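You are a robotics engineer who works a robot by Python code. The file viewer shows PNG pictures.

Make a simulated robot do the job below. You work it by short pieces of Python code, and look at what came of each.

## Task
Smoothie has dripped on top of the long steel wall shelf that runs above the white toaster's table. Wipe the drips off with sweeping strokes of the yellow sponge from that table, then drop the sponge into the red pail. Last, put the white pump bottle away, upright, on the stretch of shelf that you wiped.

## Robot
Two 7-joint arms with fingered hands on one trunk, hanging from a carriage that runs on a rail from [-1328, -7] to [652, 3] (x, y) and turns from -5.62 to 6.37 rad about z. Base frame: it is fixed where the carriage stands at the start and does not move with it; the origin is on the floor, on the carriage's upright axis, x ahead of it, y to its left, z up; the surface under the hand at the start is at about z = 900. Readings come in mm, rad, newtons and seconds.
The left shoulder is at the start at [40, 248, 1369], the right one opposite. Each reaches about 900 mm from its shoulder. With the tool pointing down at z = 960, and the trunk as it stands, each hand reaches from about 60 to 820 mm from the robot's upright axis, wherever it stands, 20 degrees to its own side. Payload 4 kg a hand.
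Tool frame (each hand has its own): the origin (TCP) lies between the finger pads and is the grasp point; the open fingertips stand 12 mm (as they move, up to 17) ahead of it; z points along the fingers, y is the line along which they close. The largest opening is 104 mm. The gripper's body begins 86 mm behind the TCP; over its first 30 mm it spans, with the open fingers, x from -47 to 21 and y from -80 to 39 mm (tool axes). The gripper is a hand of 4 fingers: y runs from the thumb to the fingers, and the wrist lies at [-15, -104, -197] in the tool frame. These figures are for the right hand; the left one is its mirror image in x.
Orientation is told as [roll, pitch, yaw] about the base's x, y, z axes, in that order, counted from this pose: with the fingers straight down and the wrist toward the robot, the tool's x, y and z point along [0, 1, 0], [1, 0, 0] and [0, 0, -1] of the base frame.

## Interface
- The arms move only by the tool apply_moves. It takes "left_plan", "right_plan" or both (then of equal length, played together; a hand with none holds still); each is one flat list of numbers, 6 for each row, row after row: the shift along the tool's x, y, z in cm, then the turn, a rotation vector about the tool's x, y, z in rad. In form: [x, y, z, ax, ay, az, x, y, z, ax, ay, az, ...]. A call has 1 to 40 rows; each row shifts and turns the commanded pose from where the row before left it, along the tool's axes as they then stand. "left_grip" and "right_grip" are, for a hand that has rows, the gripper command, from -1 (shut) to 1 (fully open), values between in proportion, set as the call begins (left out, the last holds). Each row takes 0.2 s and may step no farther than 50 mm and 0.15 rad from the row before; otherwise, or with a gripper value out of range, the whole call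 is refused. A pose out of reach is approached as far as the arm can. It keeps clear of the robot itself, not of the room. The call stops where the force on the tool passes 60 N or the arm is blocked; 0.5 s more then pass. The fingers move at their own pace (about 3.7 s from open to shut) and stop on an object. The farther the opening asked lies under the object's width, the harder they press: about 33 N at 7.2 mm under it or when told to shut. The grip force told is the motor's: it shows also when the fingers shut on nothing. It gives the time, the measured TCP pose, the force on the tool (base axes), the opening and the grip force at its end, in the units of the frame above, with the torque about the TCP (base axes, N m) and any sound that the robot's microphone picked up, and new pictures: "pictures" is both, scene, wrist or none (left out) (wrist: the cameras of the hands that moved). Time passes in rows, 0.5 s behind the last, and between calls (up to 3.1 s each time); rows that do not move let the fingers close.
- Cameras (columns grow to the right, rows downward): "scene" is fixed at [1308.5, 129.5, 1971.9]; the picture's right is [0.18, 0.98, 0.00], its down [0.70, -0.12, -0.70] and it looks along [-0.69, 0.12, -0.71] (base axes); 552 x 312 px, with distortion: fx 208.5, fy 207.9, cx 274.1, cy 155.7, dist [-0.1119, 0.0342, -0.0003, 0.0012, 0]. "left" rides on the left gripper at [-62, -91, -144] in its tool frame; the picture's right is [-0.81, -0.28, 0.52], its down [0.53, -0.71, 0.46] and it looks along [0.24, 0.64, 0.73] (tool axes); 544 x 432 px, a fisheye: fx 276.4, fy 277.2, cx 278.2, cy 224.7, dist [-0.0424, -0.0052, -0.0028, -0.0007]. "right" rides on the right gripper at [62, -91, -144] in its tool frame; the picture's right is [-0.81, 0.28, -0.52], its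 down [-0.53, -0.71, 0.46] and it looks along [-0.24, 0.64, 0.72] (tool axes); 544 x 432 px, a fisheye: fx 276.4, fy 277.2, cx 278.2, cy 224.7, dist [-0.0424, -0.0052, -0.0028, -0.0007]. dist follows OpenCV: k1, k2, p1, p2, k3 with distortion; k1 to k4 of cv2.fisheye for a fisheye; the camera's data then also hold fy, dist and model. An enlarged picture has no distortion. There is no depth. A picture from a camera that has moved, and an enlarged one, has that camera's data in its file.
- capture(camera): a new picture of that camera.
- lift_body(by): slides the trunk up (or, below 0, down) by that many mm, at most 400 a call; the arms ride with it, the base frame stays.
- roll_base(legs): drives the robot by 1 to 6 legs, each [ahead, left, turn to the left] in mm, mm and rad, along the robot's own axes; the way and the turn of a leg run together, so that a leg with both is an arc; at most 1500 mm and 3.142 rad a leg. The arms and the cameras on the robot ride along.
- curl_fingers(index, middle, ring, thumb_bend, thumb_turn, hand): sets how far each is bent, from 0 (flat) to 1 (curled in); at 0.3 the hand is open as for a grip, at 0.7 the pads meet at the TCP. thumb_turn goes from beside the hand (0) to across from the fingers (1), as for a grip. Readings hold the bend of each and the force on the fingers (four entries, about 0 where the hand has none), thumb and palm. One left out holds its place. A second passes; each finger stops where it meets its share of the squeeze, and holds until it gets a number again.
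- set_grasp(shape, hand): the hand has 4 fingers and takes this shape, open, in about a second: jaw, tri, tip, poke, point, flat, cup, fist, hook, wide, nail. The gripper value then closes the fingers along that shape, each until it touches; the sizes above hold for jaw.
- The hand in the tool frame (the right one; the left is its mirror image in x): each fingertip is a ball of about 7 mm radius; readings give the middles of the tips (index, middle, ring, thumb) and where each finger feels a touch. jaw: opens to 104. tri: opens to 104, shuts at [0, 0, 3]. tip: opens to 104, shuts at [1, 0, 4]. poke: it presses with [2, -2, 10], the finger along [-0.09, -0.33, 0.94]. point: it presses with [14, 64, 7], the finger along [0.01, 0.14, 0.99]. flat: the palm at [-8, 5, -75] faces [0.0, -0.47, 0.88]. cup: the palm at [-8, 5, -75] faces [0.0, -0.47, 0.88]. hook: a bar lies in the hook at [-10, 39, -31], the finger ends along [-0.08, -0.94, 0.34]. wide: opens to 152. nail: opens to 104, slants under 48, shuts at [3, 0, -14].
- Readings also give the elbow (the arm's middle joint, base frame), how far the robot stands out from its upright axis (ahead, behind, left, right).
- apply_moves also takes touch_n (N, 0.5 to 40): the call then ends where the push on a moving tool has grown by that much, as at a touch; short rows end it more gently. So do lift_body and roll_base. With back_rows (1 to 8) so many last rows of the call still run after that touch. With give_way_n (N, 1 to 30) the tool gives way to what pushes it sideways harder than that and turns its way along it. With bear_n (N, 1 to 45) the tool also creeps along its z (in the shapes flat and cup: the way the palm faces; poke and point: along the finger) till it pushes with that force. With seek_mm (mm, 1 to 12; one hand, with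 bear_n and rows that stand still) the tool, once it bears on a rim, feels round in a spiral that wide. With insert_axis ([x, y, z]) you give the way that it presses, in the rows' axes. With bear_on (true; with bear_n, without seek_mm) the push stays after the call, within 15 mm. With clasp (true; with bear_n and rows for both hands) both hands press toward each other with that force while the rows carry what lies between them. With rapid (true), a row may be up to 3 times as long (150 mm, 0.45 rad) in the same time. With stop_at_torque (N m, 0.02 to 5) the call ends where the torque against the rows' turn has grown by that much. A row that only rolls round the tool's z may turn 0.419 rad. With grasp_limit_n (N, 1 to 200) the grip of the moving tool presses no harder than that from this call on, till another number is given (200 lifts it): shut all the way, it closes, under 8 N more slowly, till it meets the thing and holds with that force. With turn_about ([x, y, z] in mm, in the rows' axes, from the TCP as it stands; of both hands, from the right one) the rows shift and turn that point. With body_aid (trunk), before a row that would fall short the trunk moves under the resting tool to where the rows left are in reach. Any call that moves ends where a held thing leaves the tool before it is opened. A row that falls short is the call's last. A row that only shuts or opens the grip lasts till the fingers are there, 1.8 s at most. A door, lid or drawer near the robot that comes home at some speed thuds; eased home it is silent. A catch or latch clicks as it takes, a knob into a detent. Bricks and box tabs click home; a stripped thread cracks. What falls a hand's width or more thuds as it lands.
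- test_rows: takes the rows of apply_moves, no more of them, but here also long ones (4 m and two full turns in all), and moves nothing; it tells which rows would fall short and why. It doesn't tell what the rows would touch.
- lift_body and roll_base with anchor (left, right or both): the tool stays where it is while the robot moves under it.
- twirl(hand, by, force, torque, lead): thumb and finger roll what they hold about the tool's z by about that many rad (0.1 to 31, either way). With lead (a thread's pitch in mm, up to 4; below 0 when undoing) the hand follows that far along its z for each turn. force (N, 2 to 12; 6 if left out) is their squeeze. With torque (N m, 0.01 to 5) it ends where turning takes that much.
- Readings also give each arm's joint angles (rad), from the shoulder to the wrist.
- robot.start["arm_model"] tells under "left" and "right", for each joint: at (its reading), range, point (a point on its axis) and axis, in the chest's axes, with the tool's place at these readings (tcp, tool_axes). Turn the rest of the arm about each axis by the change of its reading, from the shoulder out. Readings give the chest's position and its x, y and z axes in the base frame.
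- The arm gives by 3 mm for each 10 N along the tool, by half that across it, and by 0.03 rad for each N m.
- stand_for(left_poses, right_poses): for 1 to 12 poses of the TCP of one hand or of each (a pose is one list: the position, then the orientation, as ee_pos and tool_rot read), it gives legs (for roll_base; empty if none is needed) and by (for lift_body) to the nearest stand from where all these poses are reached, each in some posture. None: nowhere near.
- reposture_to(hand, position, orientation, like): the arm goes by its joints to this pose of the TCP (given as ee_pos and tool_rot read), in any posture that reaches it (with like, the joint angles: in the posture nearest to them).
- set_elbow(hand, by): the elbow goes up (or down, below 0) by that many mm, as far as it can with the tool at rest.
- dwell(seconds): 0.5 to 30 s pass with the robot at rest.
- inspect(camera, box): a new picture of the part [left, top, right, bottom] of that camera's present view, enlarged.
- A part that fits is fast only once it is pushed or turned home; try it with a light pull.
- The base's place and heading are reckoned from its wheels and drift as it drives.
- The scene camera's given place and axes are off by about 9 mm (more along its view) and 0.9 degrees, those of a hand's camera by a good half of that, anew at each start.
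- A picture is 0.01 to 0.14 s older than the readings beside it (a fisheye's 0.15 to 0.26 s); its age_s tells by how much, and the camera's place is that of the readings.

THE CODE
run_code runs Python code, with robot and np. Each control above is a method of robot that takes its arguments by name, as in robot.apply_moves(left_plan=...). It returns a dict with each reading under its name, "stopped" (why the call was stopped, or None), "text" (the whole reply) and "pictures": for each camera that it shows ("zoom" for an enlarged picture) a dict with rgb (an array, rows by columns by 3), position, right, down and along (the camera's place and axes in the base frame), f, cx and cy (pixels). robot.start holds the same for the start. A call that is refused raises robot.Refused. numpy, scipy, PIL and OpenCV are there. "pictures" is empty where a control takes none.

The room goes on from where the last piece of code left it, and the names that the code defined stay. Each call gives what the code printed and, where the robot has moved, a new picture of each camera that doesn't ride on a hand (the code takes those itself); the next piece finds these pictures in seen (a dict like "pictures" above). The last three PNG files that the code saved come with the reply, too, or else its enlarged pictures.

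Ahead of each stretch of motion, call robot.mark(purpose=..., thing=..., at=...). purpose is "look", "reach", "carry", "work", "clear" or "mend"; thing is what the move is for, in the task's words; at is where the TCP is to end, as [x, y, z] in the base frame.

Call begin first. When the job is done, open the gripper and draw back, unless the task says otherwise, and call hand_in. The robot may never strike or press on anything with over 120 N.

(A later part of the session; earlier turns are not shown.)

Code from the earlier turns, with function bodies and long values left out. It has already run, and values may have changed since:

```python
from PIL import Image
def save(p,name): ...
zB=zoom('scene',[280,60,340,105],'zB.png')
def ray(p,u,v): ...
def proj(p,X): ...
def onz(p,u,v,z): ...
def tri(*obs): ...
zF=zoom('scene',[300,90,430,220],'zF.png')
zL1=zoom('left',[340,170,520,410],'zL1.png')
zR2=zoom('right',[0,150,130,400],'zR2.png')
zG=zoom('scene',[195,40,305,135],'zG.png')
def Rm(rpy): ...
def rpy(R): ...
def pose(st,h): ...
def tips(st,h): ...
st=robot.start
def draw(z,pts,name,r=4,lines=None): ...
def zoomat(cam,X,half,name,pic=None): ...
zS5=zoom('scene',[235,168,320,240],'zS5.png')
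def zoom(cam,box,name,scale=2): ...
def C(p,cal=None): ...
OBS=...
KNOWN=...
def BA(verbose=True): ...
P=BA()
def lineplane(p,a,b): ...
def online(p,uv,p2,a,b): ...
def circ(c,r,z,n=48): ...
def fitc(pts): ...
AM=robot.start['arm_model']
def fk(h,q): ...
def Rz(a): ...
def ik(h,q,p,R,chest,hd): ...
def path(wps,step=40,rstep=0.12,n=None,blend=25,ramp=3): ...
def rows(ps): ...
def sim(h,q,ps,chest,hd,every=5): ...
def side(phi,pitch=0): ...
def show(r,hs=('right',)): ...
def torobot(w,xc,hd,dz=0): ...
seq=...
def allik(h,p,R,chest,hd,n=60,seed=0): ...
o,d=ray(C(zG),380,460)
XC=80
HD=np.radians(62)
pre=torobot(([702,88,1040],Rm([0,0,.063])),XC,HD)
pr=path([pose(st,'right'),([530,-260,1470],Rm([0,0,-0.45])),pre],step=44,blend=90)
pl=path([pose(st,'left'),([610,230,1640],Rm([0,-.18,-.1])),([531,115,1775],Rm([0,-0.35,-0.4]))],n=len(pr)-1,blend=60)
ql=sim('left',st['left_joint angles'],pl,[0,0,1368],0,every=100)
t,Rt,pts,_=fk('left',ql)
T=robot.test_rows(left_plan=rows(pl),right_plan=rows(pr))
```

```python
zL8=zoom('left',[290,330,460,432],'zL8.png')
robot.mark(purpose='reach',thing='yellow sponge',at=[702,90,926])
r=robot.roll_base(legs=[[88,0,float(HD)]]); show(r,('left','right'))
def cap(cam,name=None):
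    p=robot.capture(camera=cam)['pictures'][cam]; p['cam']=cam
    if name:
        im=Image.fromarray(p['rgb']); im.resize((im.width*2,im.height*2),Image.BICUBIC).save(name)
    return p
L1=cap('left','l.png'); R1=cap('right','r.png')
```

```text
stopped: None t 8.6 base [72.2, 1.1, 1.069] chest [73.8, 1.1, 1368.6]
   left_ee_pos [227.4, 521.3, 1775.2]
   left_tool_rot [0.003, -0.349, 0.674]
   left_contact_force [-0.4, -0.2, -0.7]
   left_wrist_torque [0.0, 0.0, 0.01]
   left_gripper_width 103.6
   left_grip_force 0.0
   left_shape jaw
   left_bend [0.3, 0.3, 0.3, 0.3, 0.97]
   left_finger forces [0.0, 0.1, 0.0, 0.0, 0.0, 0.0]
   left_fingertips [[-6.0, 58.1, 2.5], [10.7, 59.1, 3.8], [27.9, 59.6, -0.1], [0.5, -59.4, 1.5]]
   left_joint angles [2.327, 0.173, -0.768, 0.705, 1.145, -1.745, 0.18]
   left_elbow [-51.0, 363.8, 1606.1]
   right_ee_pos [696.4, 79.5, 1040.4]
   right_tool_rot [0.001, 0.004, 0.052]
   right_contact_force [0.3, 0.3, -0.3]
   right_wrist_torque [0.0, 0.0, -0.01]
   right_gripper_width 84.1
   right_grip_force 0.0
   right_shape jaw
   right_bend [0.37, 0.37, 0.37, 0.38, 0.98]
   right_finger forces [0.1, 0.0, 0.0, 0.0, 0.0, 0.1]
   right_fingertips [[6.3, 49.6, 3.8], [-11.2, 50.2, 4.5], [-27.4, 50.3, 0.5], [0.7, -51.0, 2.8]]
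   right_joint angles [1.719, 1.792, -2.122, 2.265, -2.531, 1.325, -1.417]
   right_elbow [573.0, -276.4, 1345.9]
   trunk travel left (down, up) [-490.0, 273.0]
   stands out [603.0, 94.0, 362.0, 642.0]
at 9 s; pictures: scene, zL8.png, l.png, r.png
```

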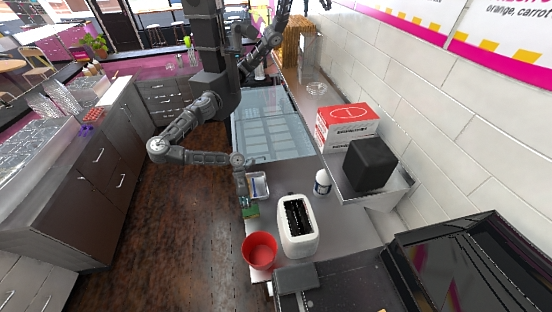

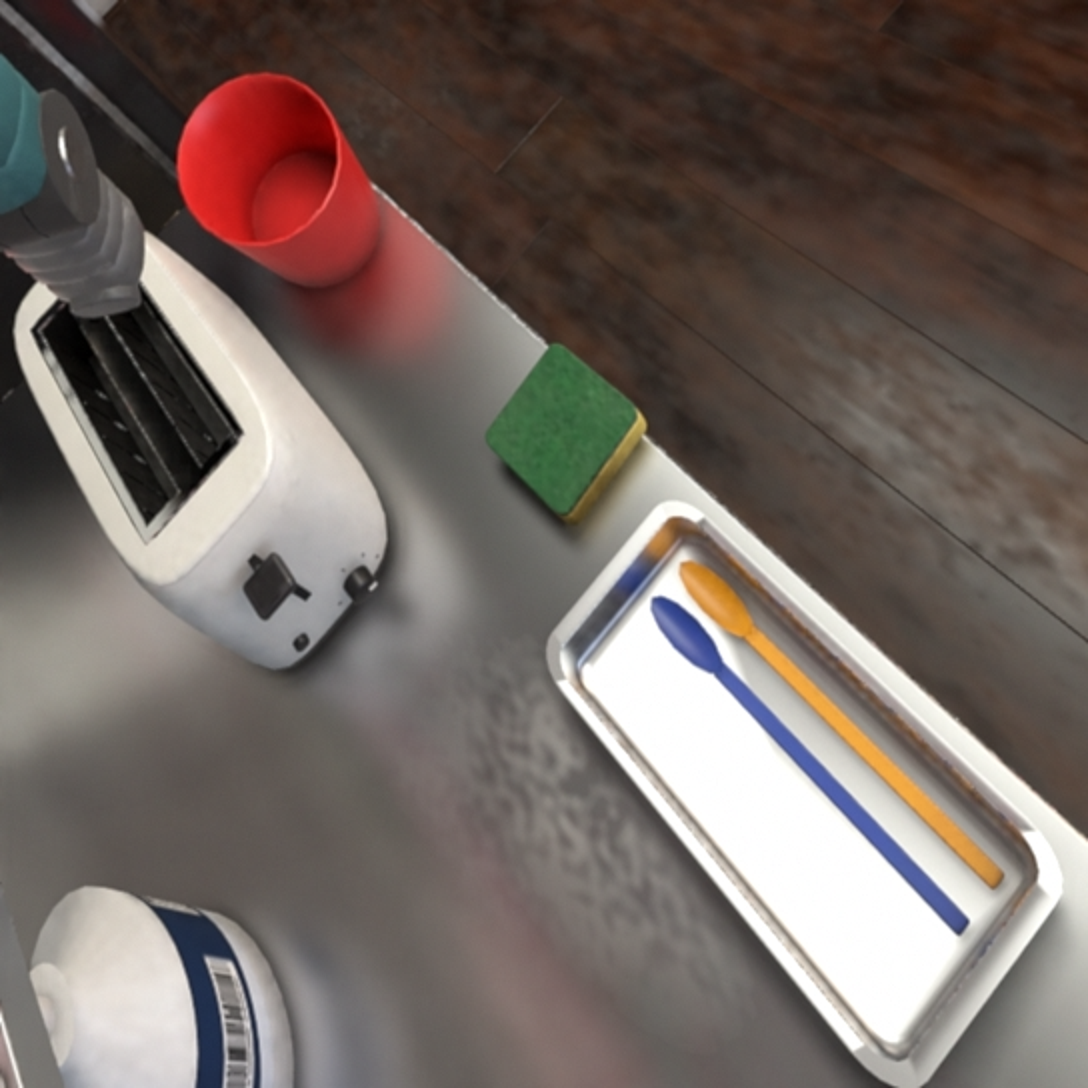

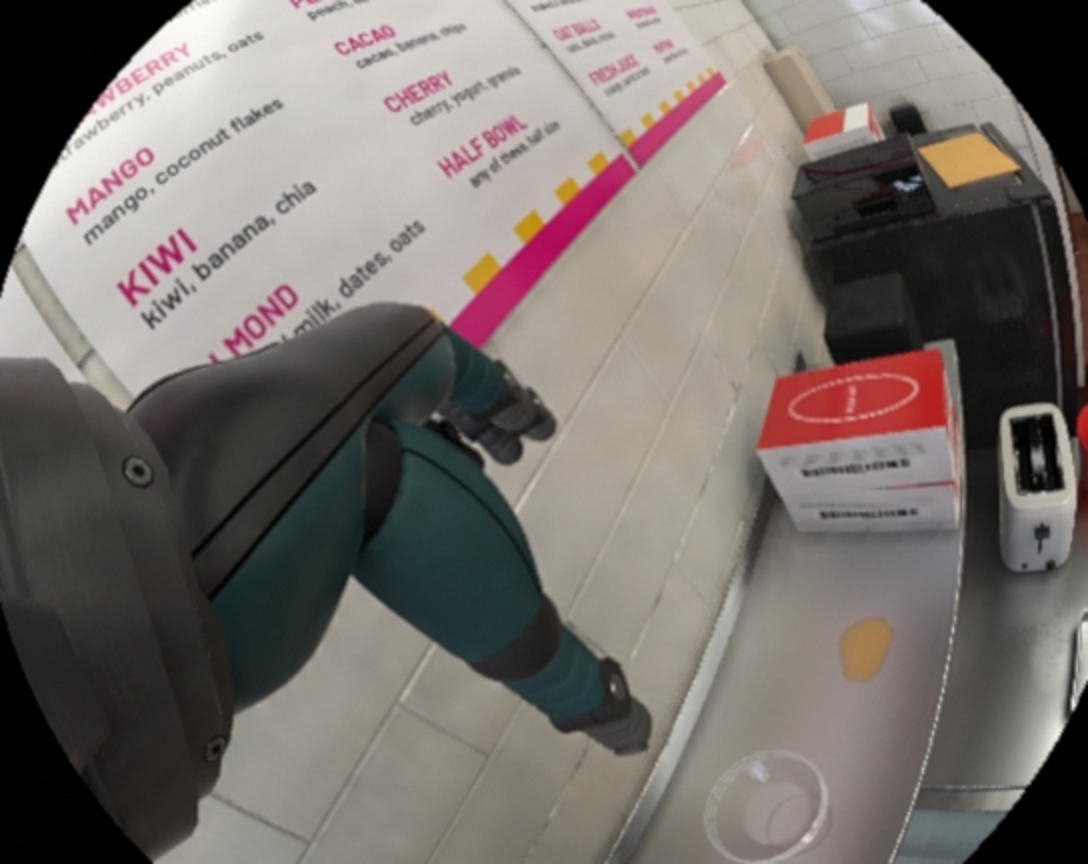

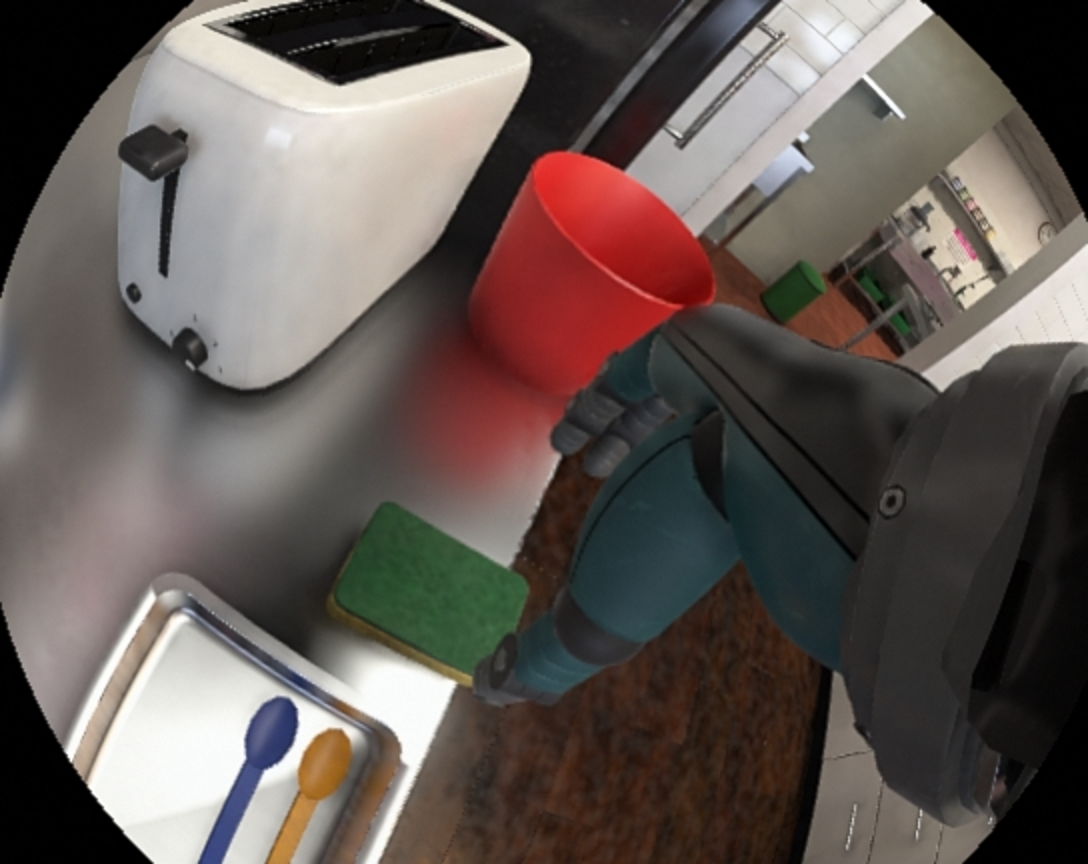

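```python
st1=r
L1['scale']=2; R1['scale']=2
zR5=zoom('right',[110,235,290,415],'zR5.png')
draw(C(zR5),[P[k] for k in ('s--','s-+','s++','s+-','blue_neck','or_neck')]+list(tips(r,'right')),'zR5.png')
zL9=zoom('left',[375,170,500,360],'zL9.png')
draw(C(zL9),[P[k] for k in ('boxtop--','boxtop-+','boxbot--','t--','t-+','t++','t+-')]+[[454.5,539.7,1305],[374,547,1305]],'zL9.png')
zS6=zoom('scene',[215,180,285,225],'zS6.png')
draw(C(zS6),list(tips(r,'right'))+[P[k] for k in ('s--','s-+','s++','s+-')],'zS6.png')
```

```text
at 9 s; pictures: zR5.png, zL9.png, zS6.png
```

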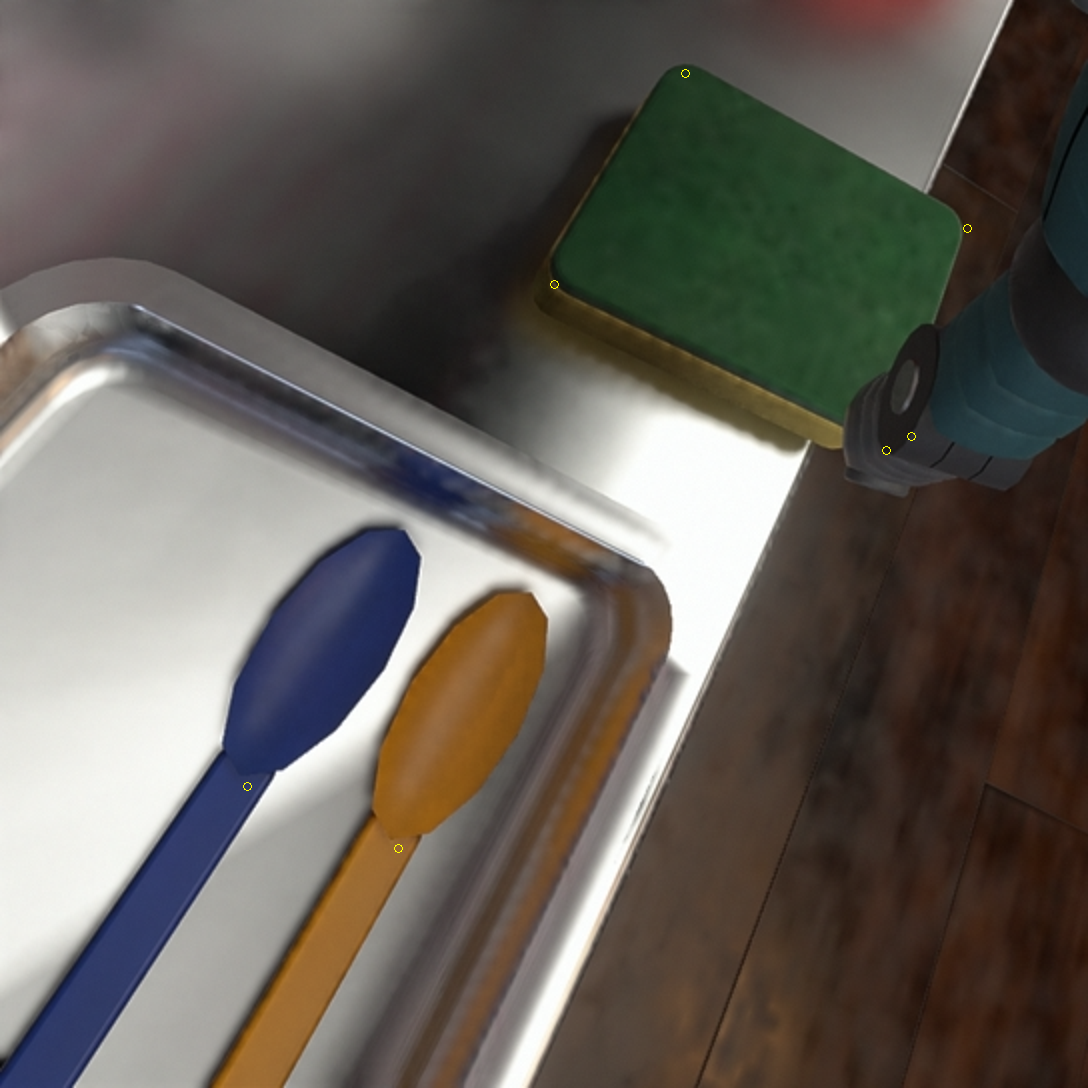

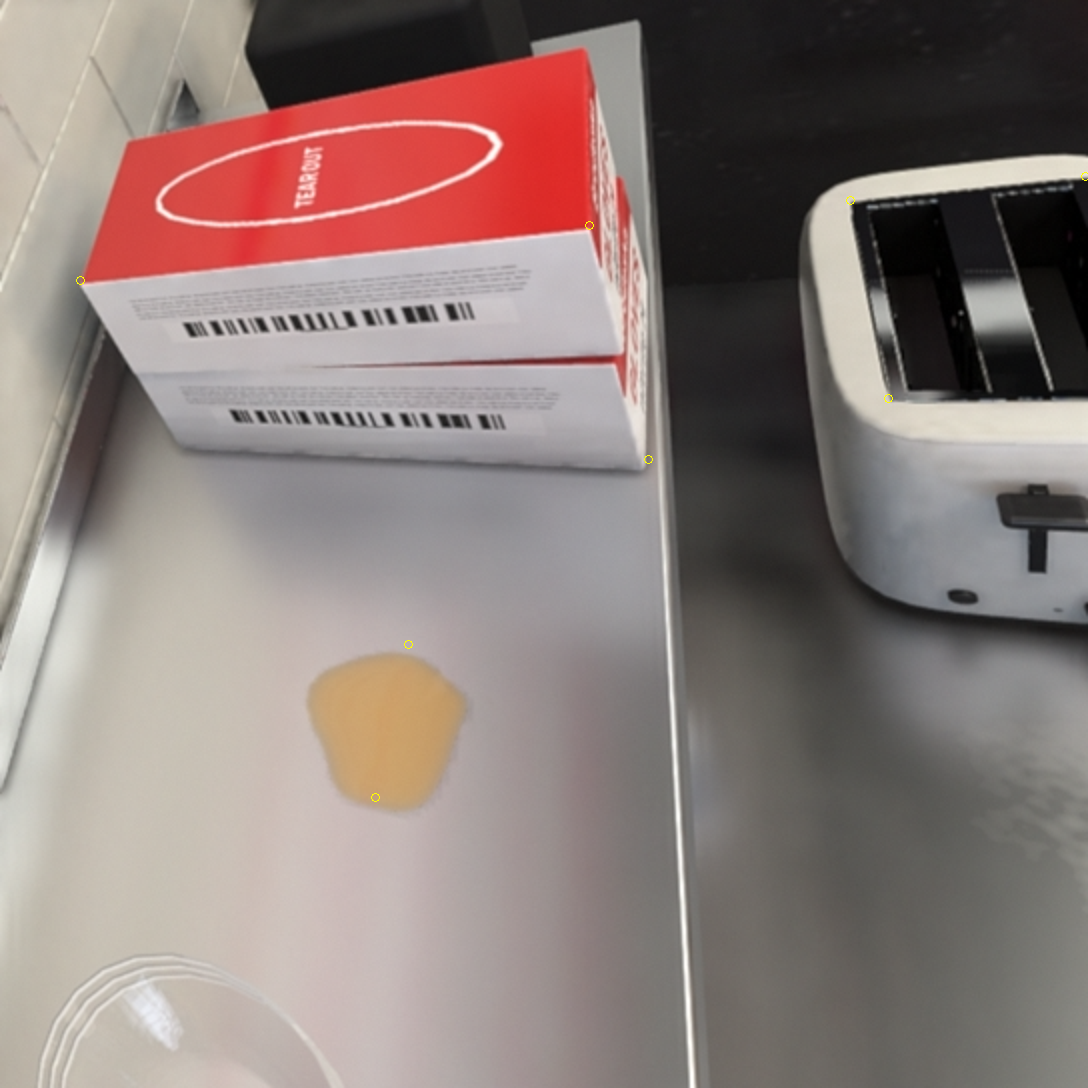

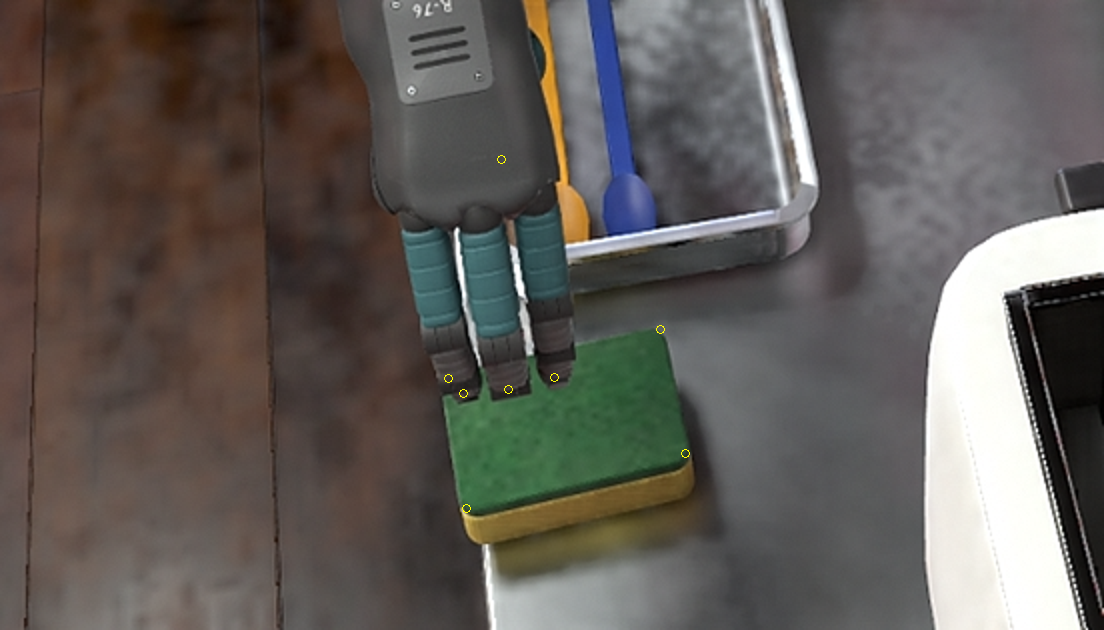

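```python
OBS['blue_neck']+=[(zR5,246,769),(zL8,716,670)]; OBS['or_neck']+=[(zR5,396,832),(zL8,748,632)]
OBS['blue_end']+=[(zL8,964,930)]; OBS['or_end']+=[(zL8,999,883)]
OBS['t--']+=[(zL8,244,434),(R1,340,86)]; OBS['t-+']+=[(zL8,145,543),(zL9,889,403),(R1,203,23)]; OBS['t++']+=[(zL8,31,331),(zL9,851,203)]; OBS['t+-']+=[(R1,509,44)]
OBS['boxtop--']+=[(zL9,589,229)]; OBS['boxtop-+']+=[(zL9,81,284)]; OBS['boxbot--']+=[(zL9,644,469)]
OBS['boxtop+-']=[(zF,369,176),(zL9,584,48)]; OBS['boxtop++']=[(zF,611,143),(zL9,127,142)]
OBS['shelfend']=[(zF,437,527),(zL9,638,20)]
for k in ('s--','s-+','s++','s+-'): OBS.pop(k)
tr1=tips(st1,'right')
KNOWN+=[(zS6,555,374,tr1[0],2),(zS6,508,386,tr1[1],2),(zS6,462,390,tr1[2],2),(zR5,888,447,tr1[3],1.5)]
P=BA()
print('+x top edge',online(zR5,(730,82),zS6,(490,511),(660,466)),online(zR5,(900,176),zS6,(490,511),(660,466)))
print('-x top edge',online(zR5,(600,300),zS6,(580,341),(650,328)),online(zR5,(800,395),zS5,(262,333),(370,310)))
for zz in (930,934): print(zz,[onz(C(zR5),*q,zz).round(1) for q in [(730,82),(900,176),(600,300),(800,395),(650,95),(570,230),(955,260),(940,310)]])
print('bottom +x edge', [ (lambda o,d:(o+d*(736-o[0])/d[0]).round(1))(*ray(C(zS6),*q)) for q in [(585,523),(578,488)]])
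print('pan rim',online(zR5,(300,340),zS6,(600,256),(780,224)))
drip=np.array([onz(C(zL9),*q,1305) for q in [(307,700),(322,672),(360,656),(410,654),(450,682),(467,708),(452,760),(425,805),(390,811),(350,800),(328,765)]]); print(drip.round())
zL10=zoom('left',[340,360,430,432],'zL10.png')
```

```text
14.865977977115662 {'scene': array([ 1.053,  1.047,  2.47 , -0.01 , -0.012,  0.015]), 'left': array([-2.857, -0.176, -0.415, -0.002, -0.009, -0.005]), 'right': array([ 5.713,  2.306, -9.917,  0.004, -0.002,  0.001])}
blue_end [457.4 122.2 908. ] [0.3, 0.2, 0.3, 0.6]
or_end [457.4  92.2 908.1] [0.5, 0.1, 0.3, 0.8]
blue_neck [575.7 123.5 911. ] [0.4, 0.5, 0.6, 0.3, 0.8]
or_neck [575.9  93.4 910.3] [0.3, 0.7, 0.4, 0.5, 0.9]
t-- [ 777.5  252.6 1092. ] [0.2, 0.3, 0.8, 0.1, 0.7]
t-+ [ 776.7  355.1 1092. ] [0.6, 0.2, 0.8, 1.2, 1.2, 0.8]
t++ [ 959.2  356.  1090. ] [0.3, 0.9, 0.3, 1.0, 0.2]
t+- [ 959.2  254.4 1090.7] [0.3, 0.7, 0.3, 1.0]
boxtop-- [ 575.4  447.1 1470.1] [0.3, 0.1, 0.3]
boxtop-+ [ 572.3  675.5 1469.9] [0.1, 0.4, 0.4]
boxbot+- [ 698.4  446.4 1302.9] [1.3, 0.6, 0.7]
boxbot-- [ 569.7  449.6 1304. ] [0.3, 0.6, 0.6]
neck [ 642.4  521.  1119.1] [0.2, 0.2]
tablecorner [333.1  46.3 901.8] [1.0, 0.8, 0.3]
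boxtop+- [ 702.   449.4 1470.5] [0.1, 0.1]
boxtop++ [ 698.5  677.  1469.7] [0.5, 0.5]
shelfend [ 946.3  445.5 1299.9] [0.1, 0.1]
+x top edge [734.066 119.92  933.707] [738.642  65.756 932.432]
-x top edge [670.141 117.448 933.767] [673.739  65.231 934.642]
930 [array([736. , 119.7, 930. ]), array([740. ,  65.1, 930. ]), array([671.2, 117.2, 930. ]), array([675.1,  64. , 930. ]), array([720.6, 135. , 930. ]), array([681.4, 131.9, 930. ]), array([727.2,  40. , 930. ]), array([712.4,  38.5, 930. ])]
934 [array([733.9, 119.9, 934. ]), array([737.8,  66.2, 934. ]), array([670.1, 117.5, 934. ]), array([673.9,  65.1, 934. ]), array([718.7, 135. , 934. ]), array([680., 132., 934.]), array([725.2,  41.5, 934. ]), array([710.6,  40. , 934. ])]
bottom +x edge [array([736.,  88., 902.]), array([736. ,  88. , 931.3])]
pan rim [634.78  161.892 940.896]
[[ 417.  581. 1305.]
 [ 433.  576. 1305.]
 [ 445.  560. 1305.]
 [ 451.  539. 1305.]
 [ 439.  522. 1305.]
 [ 427.  514. 1305.]
 [ 401.  519. 1305.]
 [ 377.  528. 1305.]
 [ 370.  541. 1305.]
 [ 371.  557. 1305.]
 [ 385.  568. 1305.]]
at 9 s; pictures: zL10.png
```

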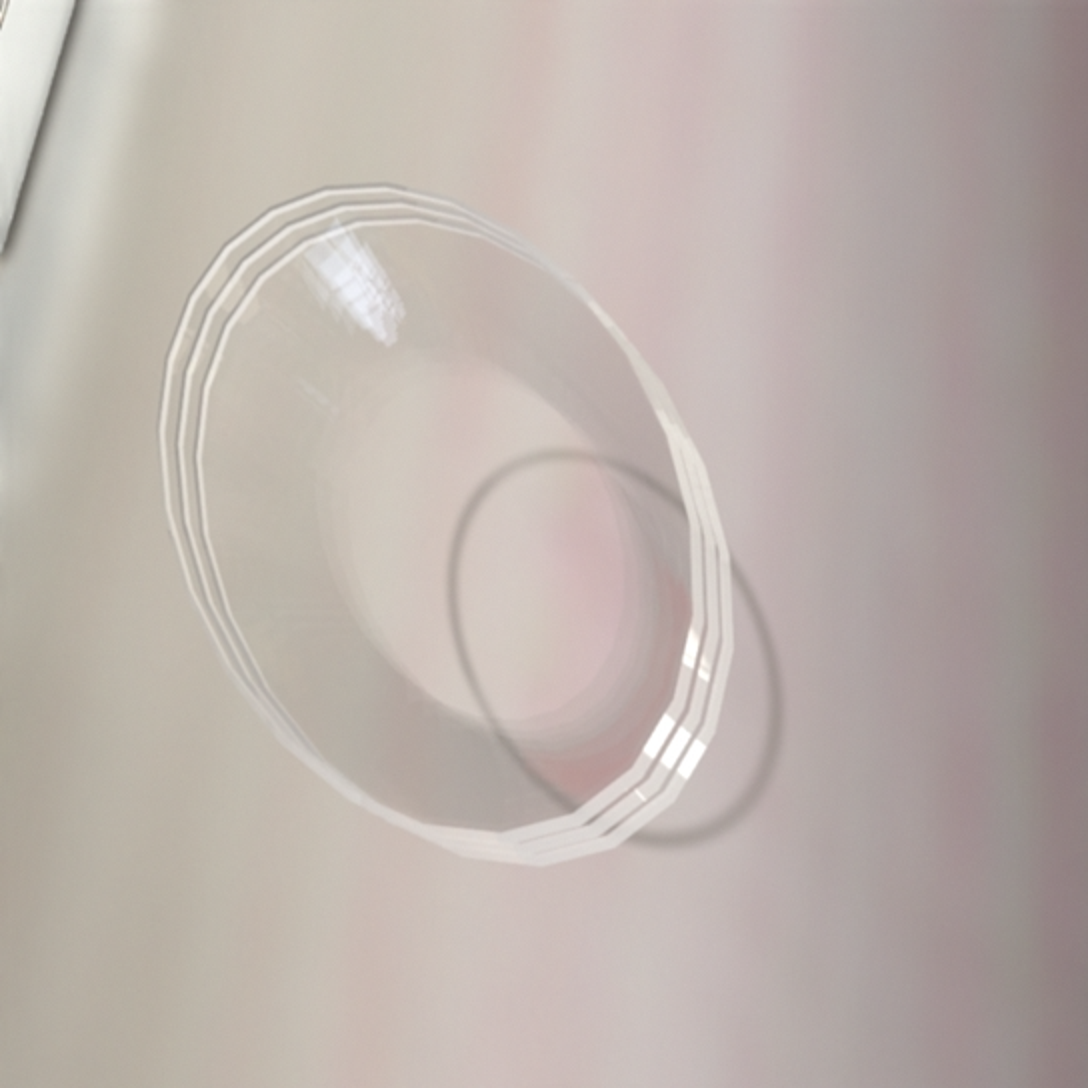

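```python
for zz in (1370,1380,1390): print('cup rim',zz,fitc([onz(C(zB),*q,zz) for q in [(506,372),(640,315),(773,380),(645,438)]]),fitc([onz(C(zL10),*q,zz) for q in [(163,440),(225,247),(385,187),(590,305),(693,560),(650,745),(500,838),(270,725)]]))
def go(wps,h='right',step=40,rstep=0.12,blend=25,ramp=3,n=None,hold=0,start=None,check=True,**kw):
    global r
    ps=path([start or pose(r,h)]+[(np.array(p,float),R) for p,R in wps],step=step,rstep=rstep,blend=blend,ramp=ramp,n=n)
    pl=rows(ps)+[0.]*6*hold
    if check:
        T=robot.test_rows(**{h+'_plan':pl})
        if not T['text'].startswith('every row'): print('NOT MOVED',T['text']); return None
    r=robot.apply_moves(**{h+'_plan':pl},**kw); show(r,(h,)); return r
Rs=Rm([0,0,0.075])
robot.mark(purpose='reach',thing='yellow sponge',at=[704,92,923])
ok=go([([704.5,92,985],Rs),([704.5,92,923],Rs)],step=25,blend=12)
if ok and not r['stopped'] and np.linalg.norm(r['right_contact_force'])<4:
    r=robot.apply_moves(right_plan=[0.]*6*2,right_grip=-1); show(r)
zS7=zoom('scene',[215,180,285,225],'zS7.png')
zR6=zoom('right',[170,170,380,380],'zR6.png')
```

```text
cup rim 1370 (array([203.643, 582.24 ]), np.float64(59.03177150885088)) (array([207.956, 580.077]), np.float64(58.337293026038054))
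cup rim 1380 (array([222.062, 574.708]), np.float64(58.046940968857136)) (array([207.052, 576.352]), np.float64(57.19336156582025))
cup rim 1390 (array([240.481, 567.175]), np.float64(57.06211042885988)) (array([206.148, 572.628]), np.float64(56.04943010559743))
stopped: None t 10.4 base [72.2, 1.2, 1.069] chest [73.9, 1.1, 1368.6]
   right_ee_pos [704.9, 92.2, 922.0]
   right_tool_rot [0.003, 0.001, 0.074]
   right_contact_force [0.5, -0.1, 0.1]
   right_wrist_torque [0.01, 0.03, -0.02]
   right_gripper_width 84.1
   right_grip_force 0.1
   right_shape jaw
   right_bend [0.37, 0.37, 0.37, 0.38, 0.98]
   right_finger forces [0.1, 0.1, 0.1, 0.0, 0.0, 0.0]
   right_fingertips [[6.3, 49.6, 3.8], [-11.2, 50.2, 4.5], [-27.4, 50.3, 0.5], [0.7, -51.0, 2.8]]
   right_joint angles [1.515, 1.51, -2.272, 2.018, -2.704, 1.091, -1.082]
   right_elbow [611.3, -203.4, 1345.5]
   right joints allow a turn about the tool's z of [4.887, -0.873]
   trunk travel left (down, up) [-490.0, 273.0]
   stands out [603.0, 94.0, 362.0, 639.0]
stopped: None t 14.5 base [72.2, 1.2, 1.069] chest [74.2, 1.1, 1368.6]
   right_ee_pos [705.9, 92.3, 922.9]
   right_tool_rot [0.003, 0.001, 0.074]
   right_contact_force [0.3, -0.8, 2.1]
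   right_mean force [0.0, -0.19, 0.35]
   right_wrist_torque [-0.03, 0.0, 0.0]
   right_gripper_width 9.5
   right_grip_force 32.6
   right_shape jaw
   right_bend [0.68, 0.7, 0.7, 0.6, 0.96]
   right_finger forces [0.0, 0.1, 0.0, 0.1, 0.1, 0.0]
   right_fingertips [[1.7, 12.0, 1.5], [-11.6, 3.0, 5.7], [-28.2, 4.2, 1.8], [9.1, -16.1, 1.4]]
   right_joint angles [1.515, 1.511, -2.271, 2.019, -2.702, 1.093, -1.086]
   right_elbow [611.3, -203.4, 1345.5]
   right joints allow a turn about the tool's z of [4.887, -0.873]
   trunk travel left (down, up) [-490.0, 273.0]
   stands out [603.0, 94.0, 362.0, 639.0]
at 15 s; pictures: scene, zS7.png, zR6.png
```

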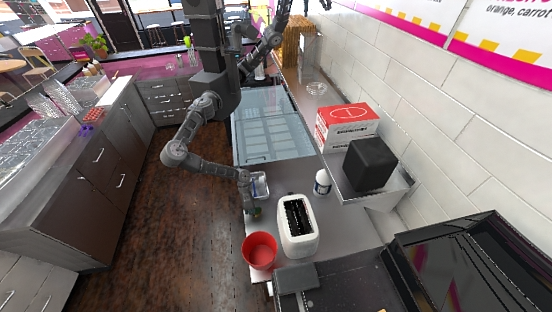

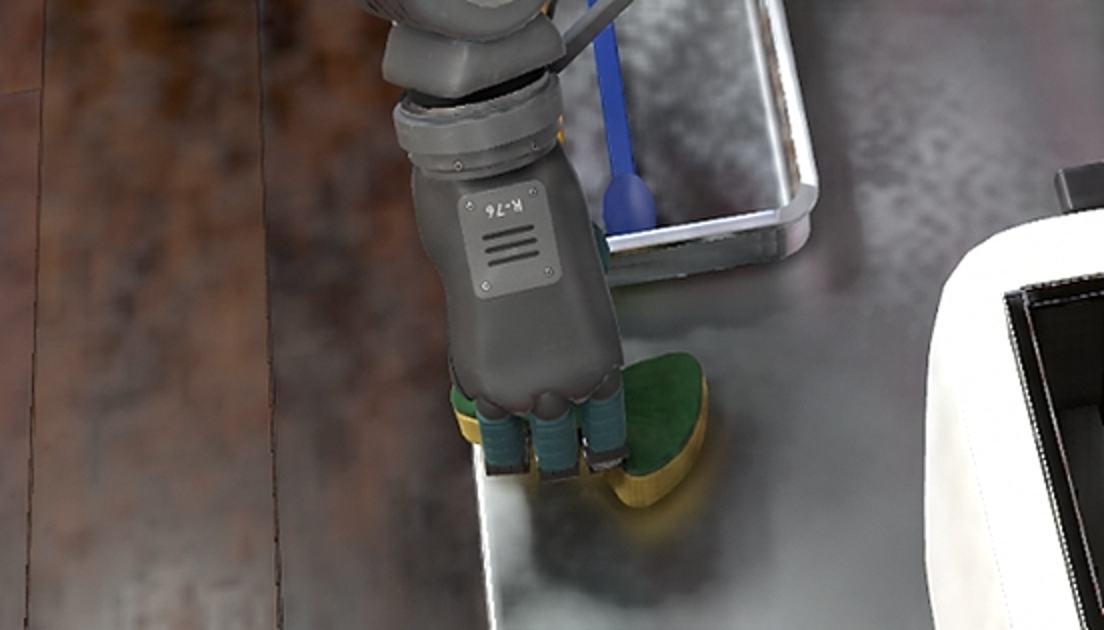

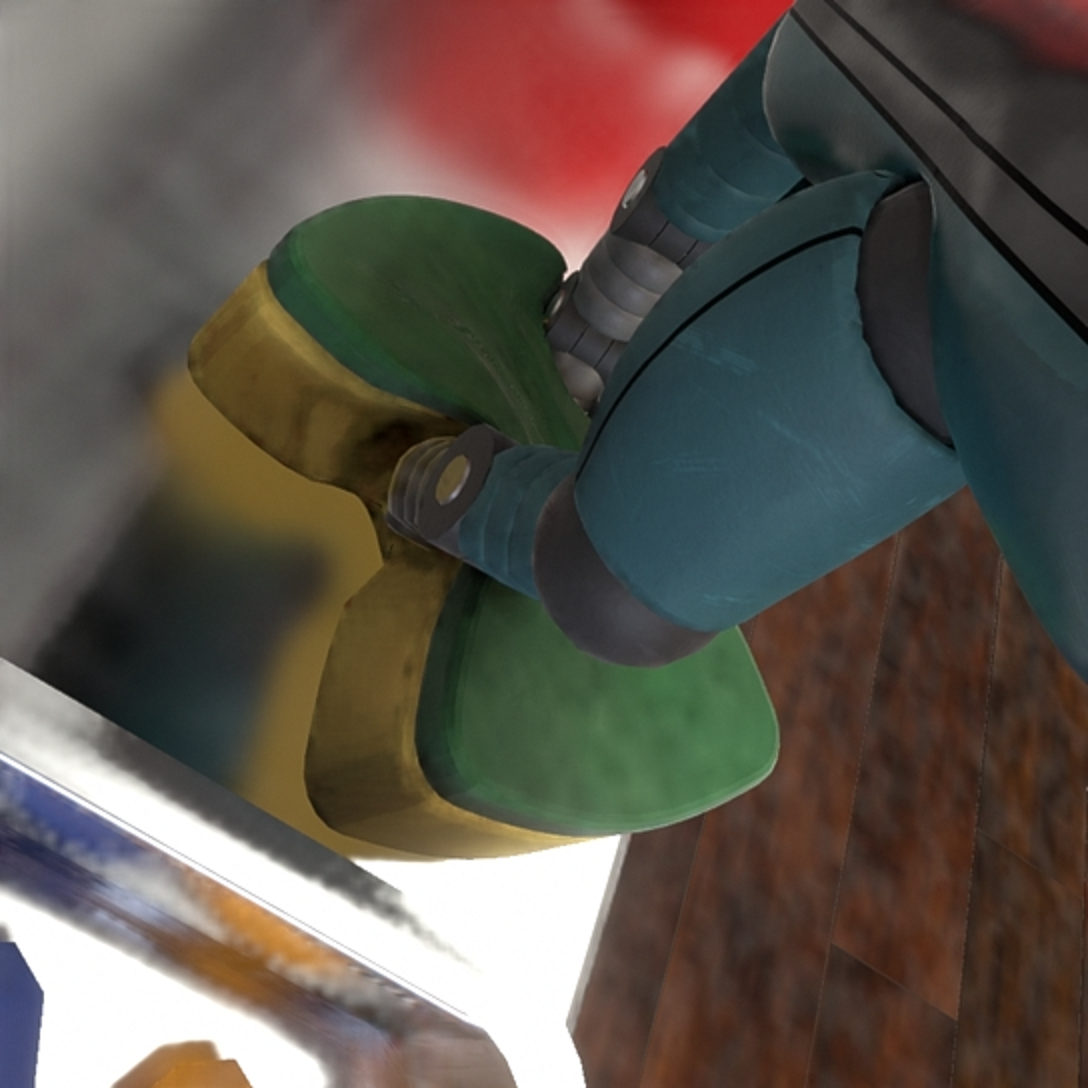

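```python
r=robot.apply_moves(right_plan=[0.]*6,right_grip=-0.31); show(r)
zS7=zoom('scene',[215,180,285,225],'zS7.png')
zR6=zoom('right',[170,170,380,380],'zR6.png')
```

```text
stopped: None t 16.5 base [72.2, 1.2, 1.069] chest [74.0, 1.1, 1368.6]
   right_ee_pos [704.5, 91.8, 921.9]
   right_tool_rot [0.002, 0.001, 0.074]
   right_contact_force [0.5, 0.7, 0.2]
   right_mean force [0.12, 0.04, 1.74]
   right_wrist_torque [0.03, -0.03, -0.01]
   right_gripper_width 37.5
   right_grip_force 30.1
   right_shape jaw
   right_bend [0.57, 0.54, 0.55, 0.58, 1.0]
   right_finger forces [0.0, 0.0, 0.0, 0.1, 0.0, 0.0]
   right_fingertips [[6.7, 25.5, 3.9], [-10.7, 28.5, 2.7], [-27.4, 27.3, -0.8], [-0.3, -22.1, 2.0]]
   right_joint angles [1.515, 1.511, -2.271, 2.019, -2.702, 1.093, -1.084]
   right_elbow [611.3, -203.4, 1345.5]
   right joints allow a turn about the tool's z of [4.887, -0.873]
   trunk travel left (down, up) [-490.0, 273.0]
   stands out [603.0, 94.0, 362.0, 639.0]
at 18 s; pictures: scene, zS7.png, zR6.png
```

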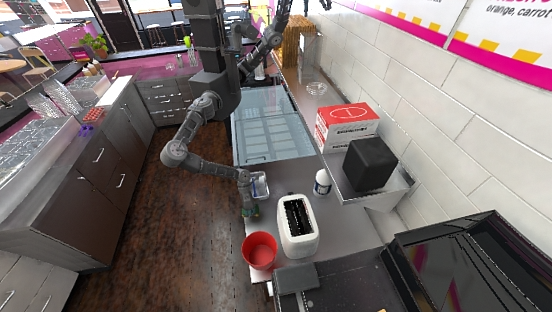

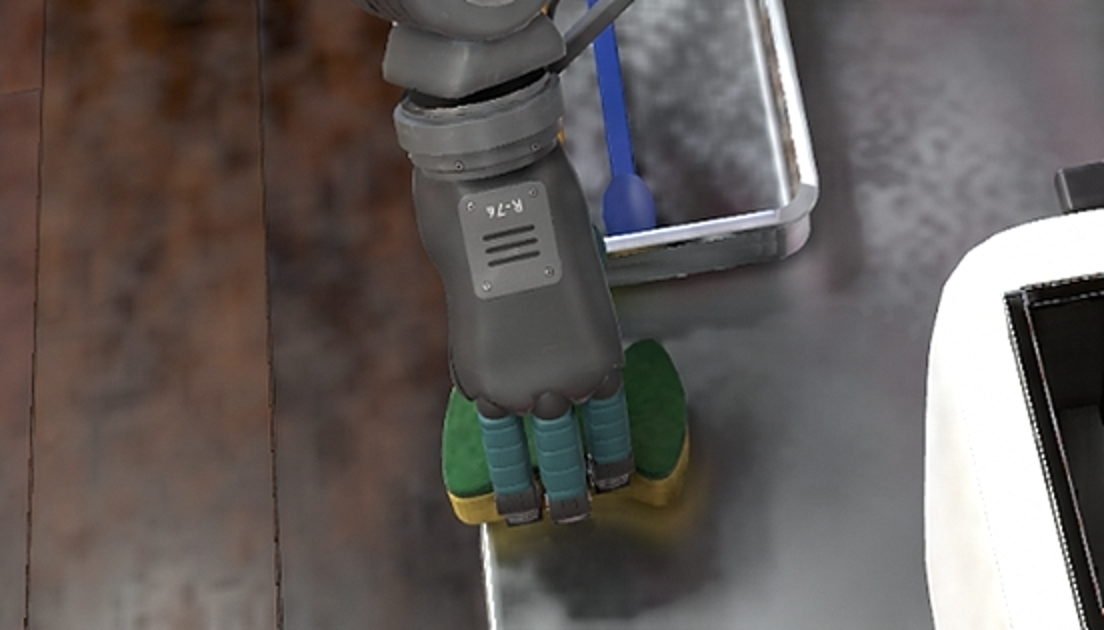

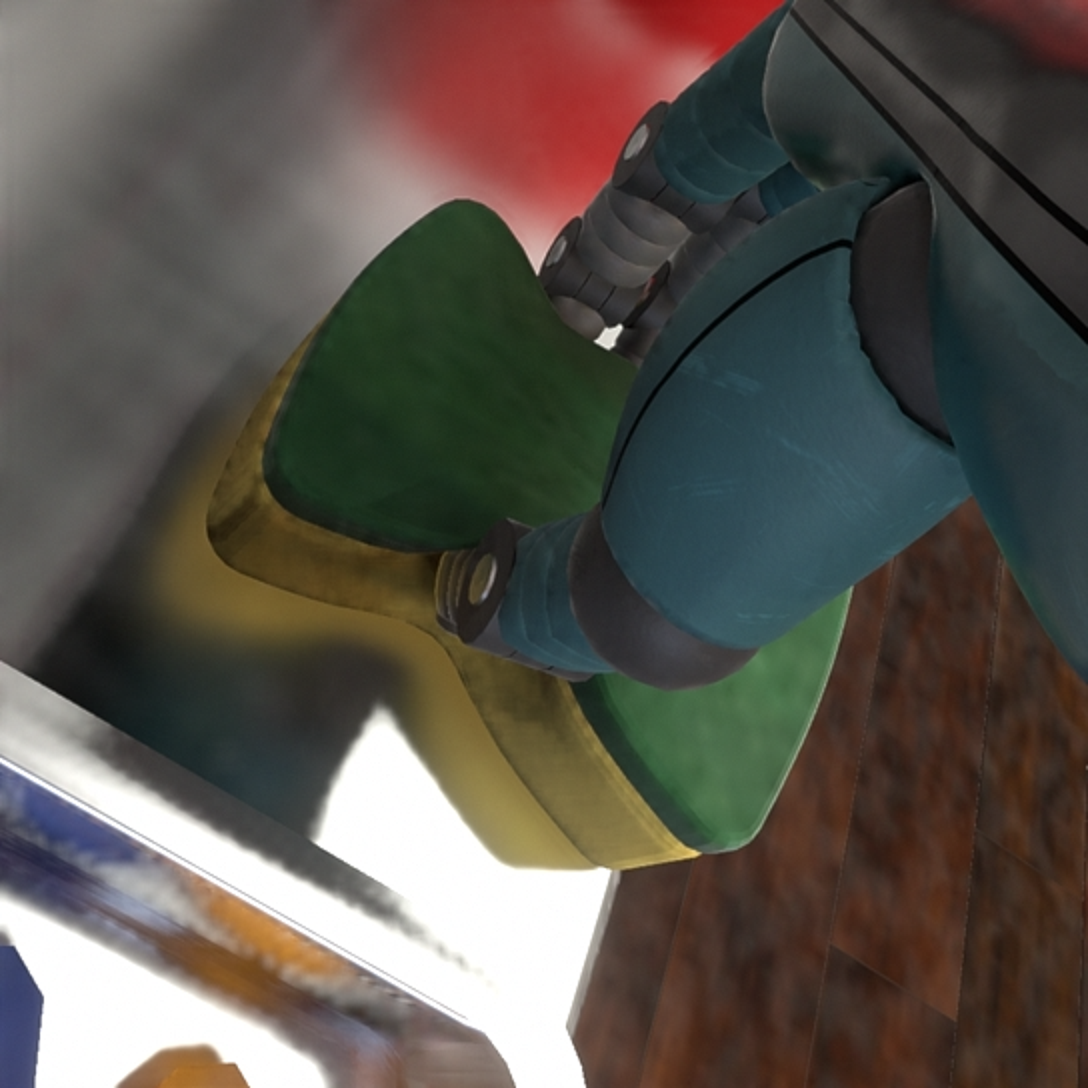

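```python
Rw=Rm([0,0,1.5])
robot.mark(purpose='carry',thing='yellow sponge',at=[405,480,1331])
go([([703,94,1020],Rs),([590,290,1285],Rm([0,0,.85])),([470,390,1385],Rm([0,0,1.35])),([405,480,1372],Rw),([405,480,1331],Rw)],blend=25,ramp=4)
zL11=zoom('left',[375,230,500,380],'zL11.png')
R2=cap('right','r.png'); R2['scale']=2
zS8=zoom('scene',[250,60,380,145],'zS8.png')
```

```text
stopped: None t 22.6 base [72.2, 1.2, 1.069] chest [73.4, 1.9, 1367.0]
   right_ee_pos [402.9, 481.8, 1329.8]
   right_tool_rot [-0.005, 0.001, 1.498]
   right_contact_force [0.1, 0.9, -0.7]
   right_wrist_torque [-0.01, 0.03, 0.01]
   right_gripper_width 32.2
   right_grip_force 1.0
   right_shape jaw
   right_bend [0.56, 0.56, 0.6, 0.57, 1.0]
   right_finger forces [0.0, 0.0, 0.0, 0.1, 0.0, 0.0]
   right_fingertips [[6.7, 25.5, 3.9], [-10.7, 24.7, 3.4], [-27.6, 19.8, 1.1], [1.5, -29.1, 4.3]]
   right_joint angles [1.868, 0.606, -1.515, 1.681, -1.71, 1.264, -2.438]
   right_elbow [580.2, 76.6, 1454.6]
   right joints allow a turn about the tool's z of [2.269, -0.349]
   trunk travel left (down, up) [-490.0, 273.0]
   stands out [644.0, 94.0, 361.0, 476.0]
at 23 s; pictures: scene, zL11.png, r.png, zS8.png
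```

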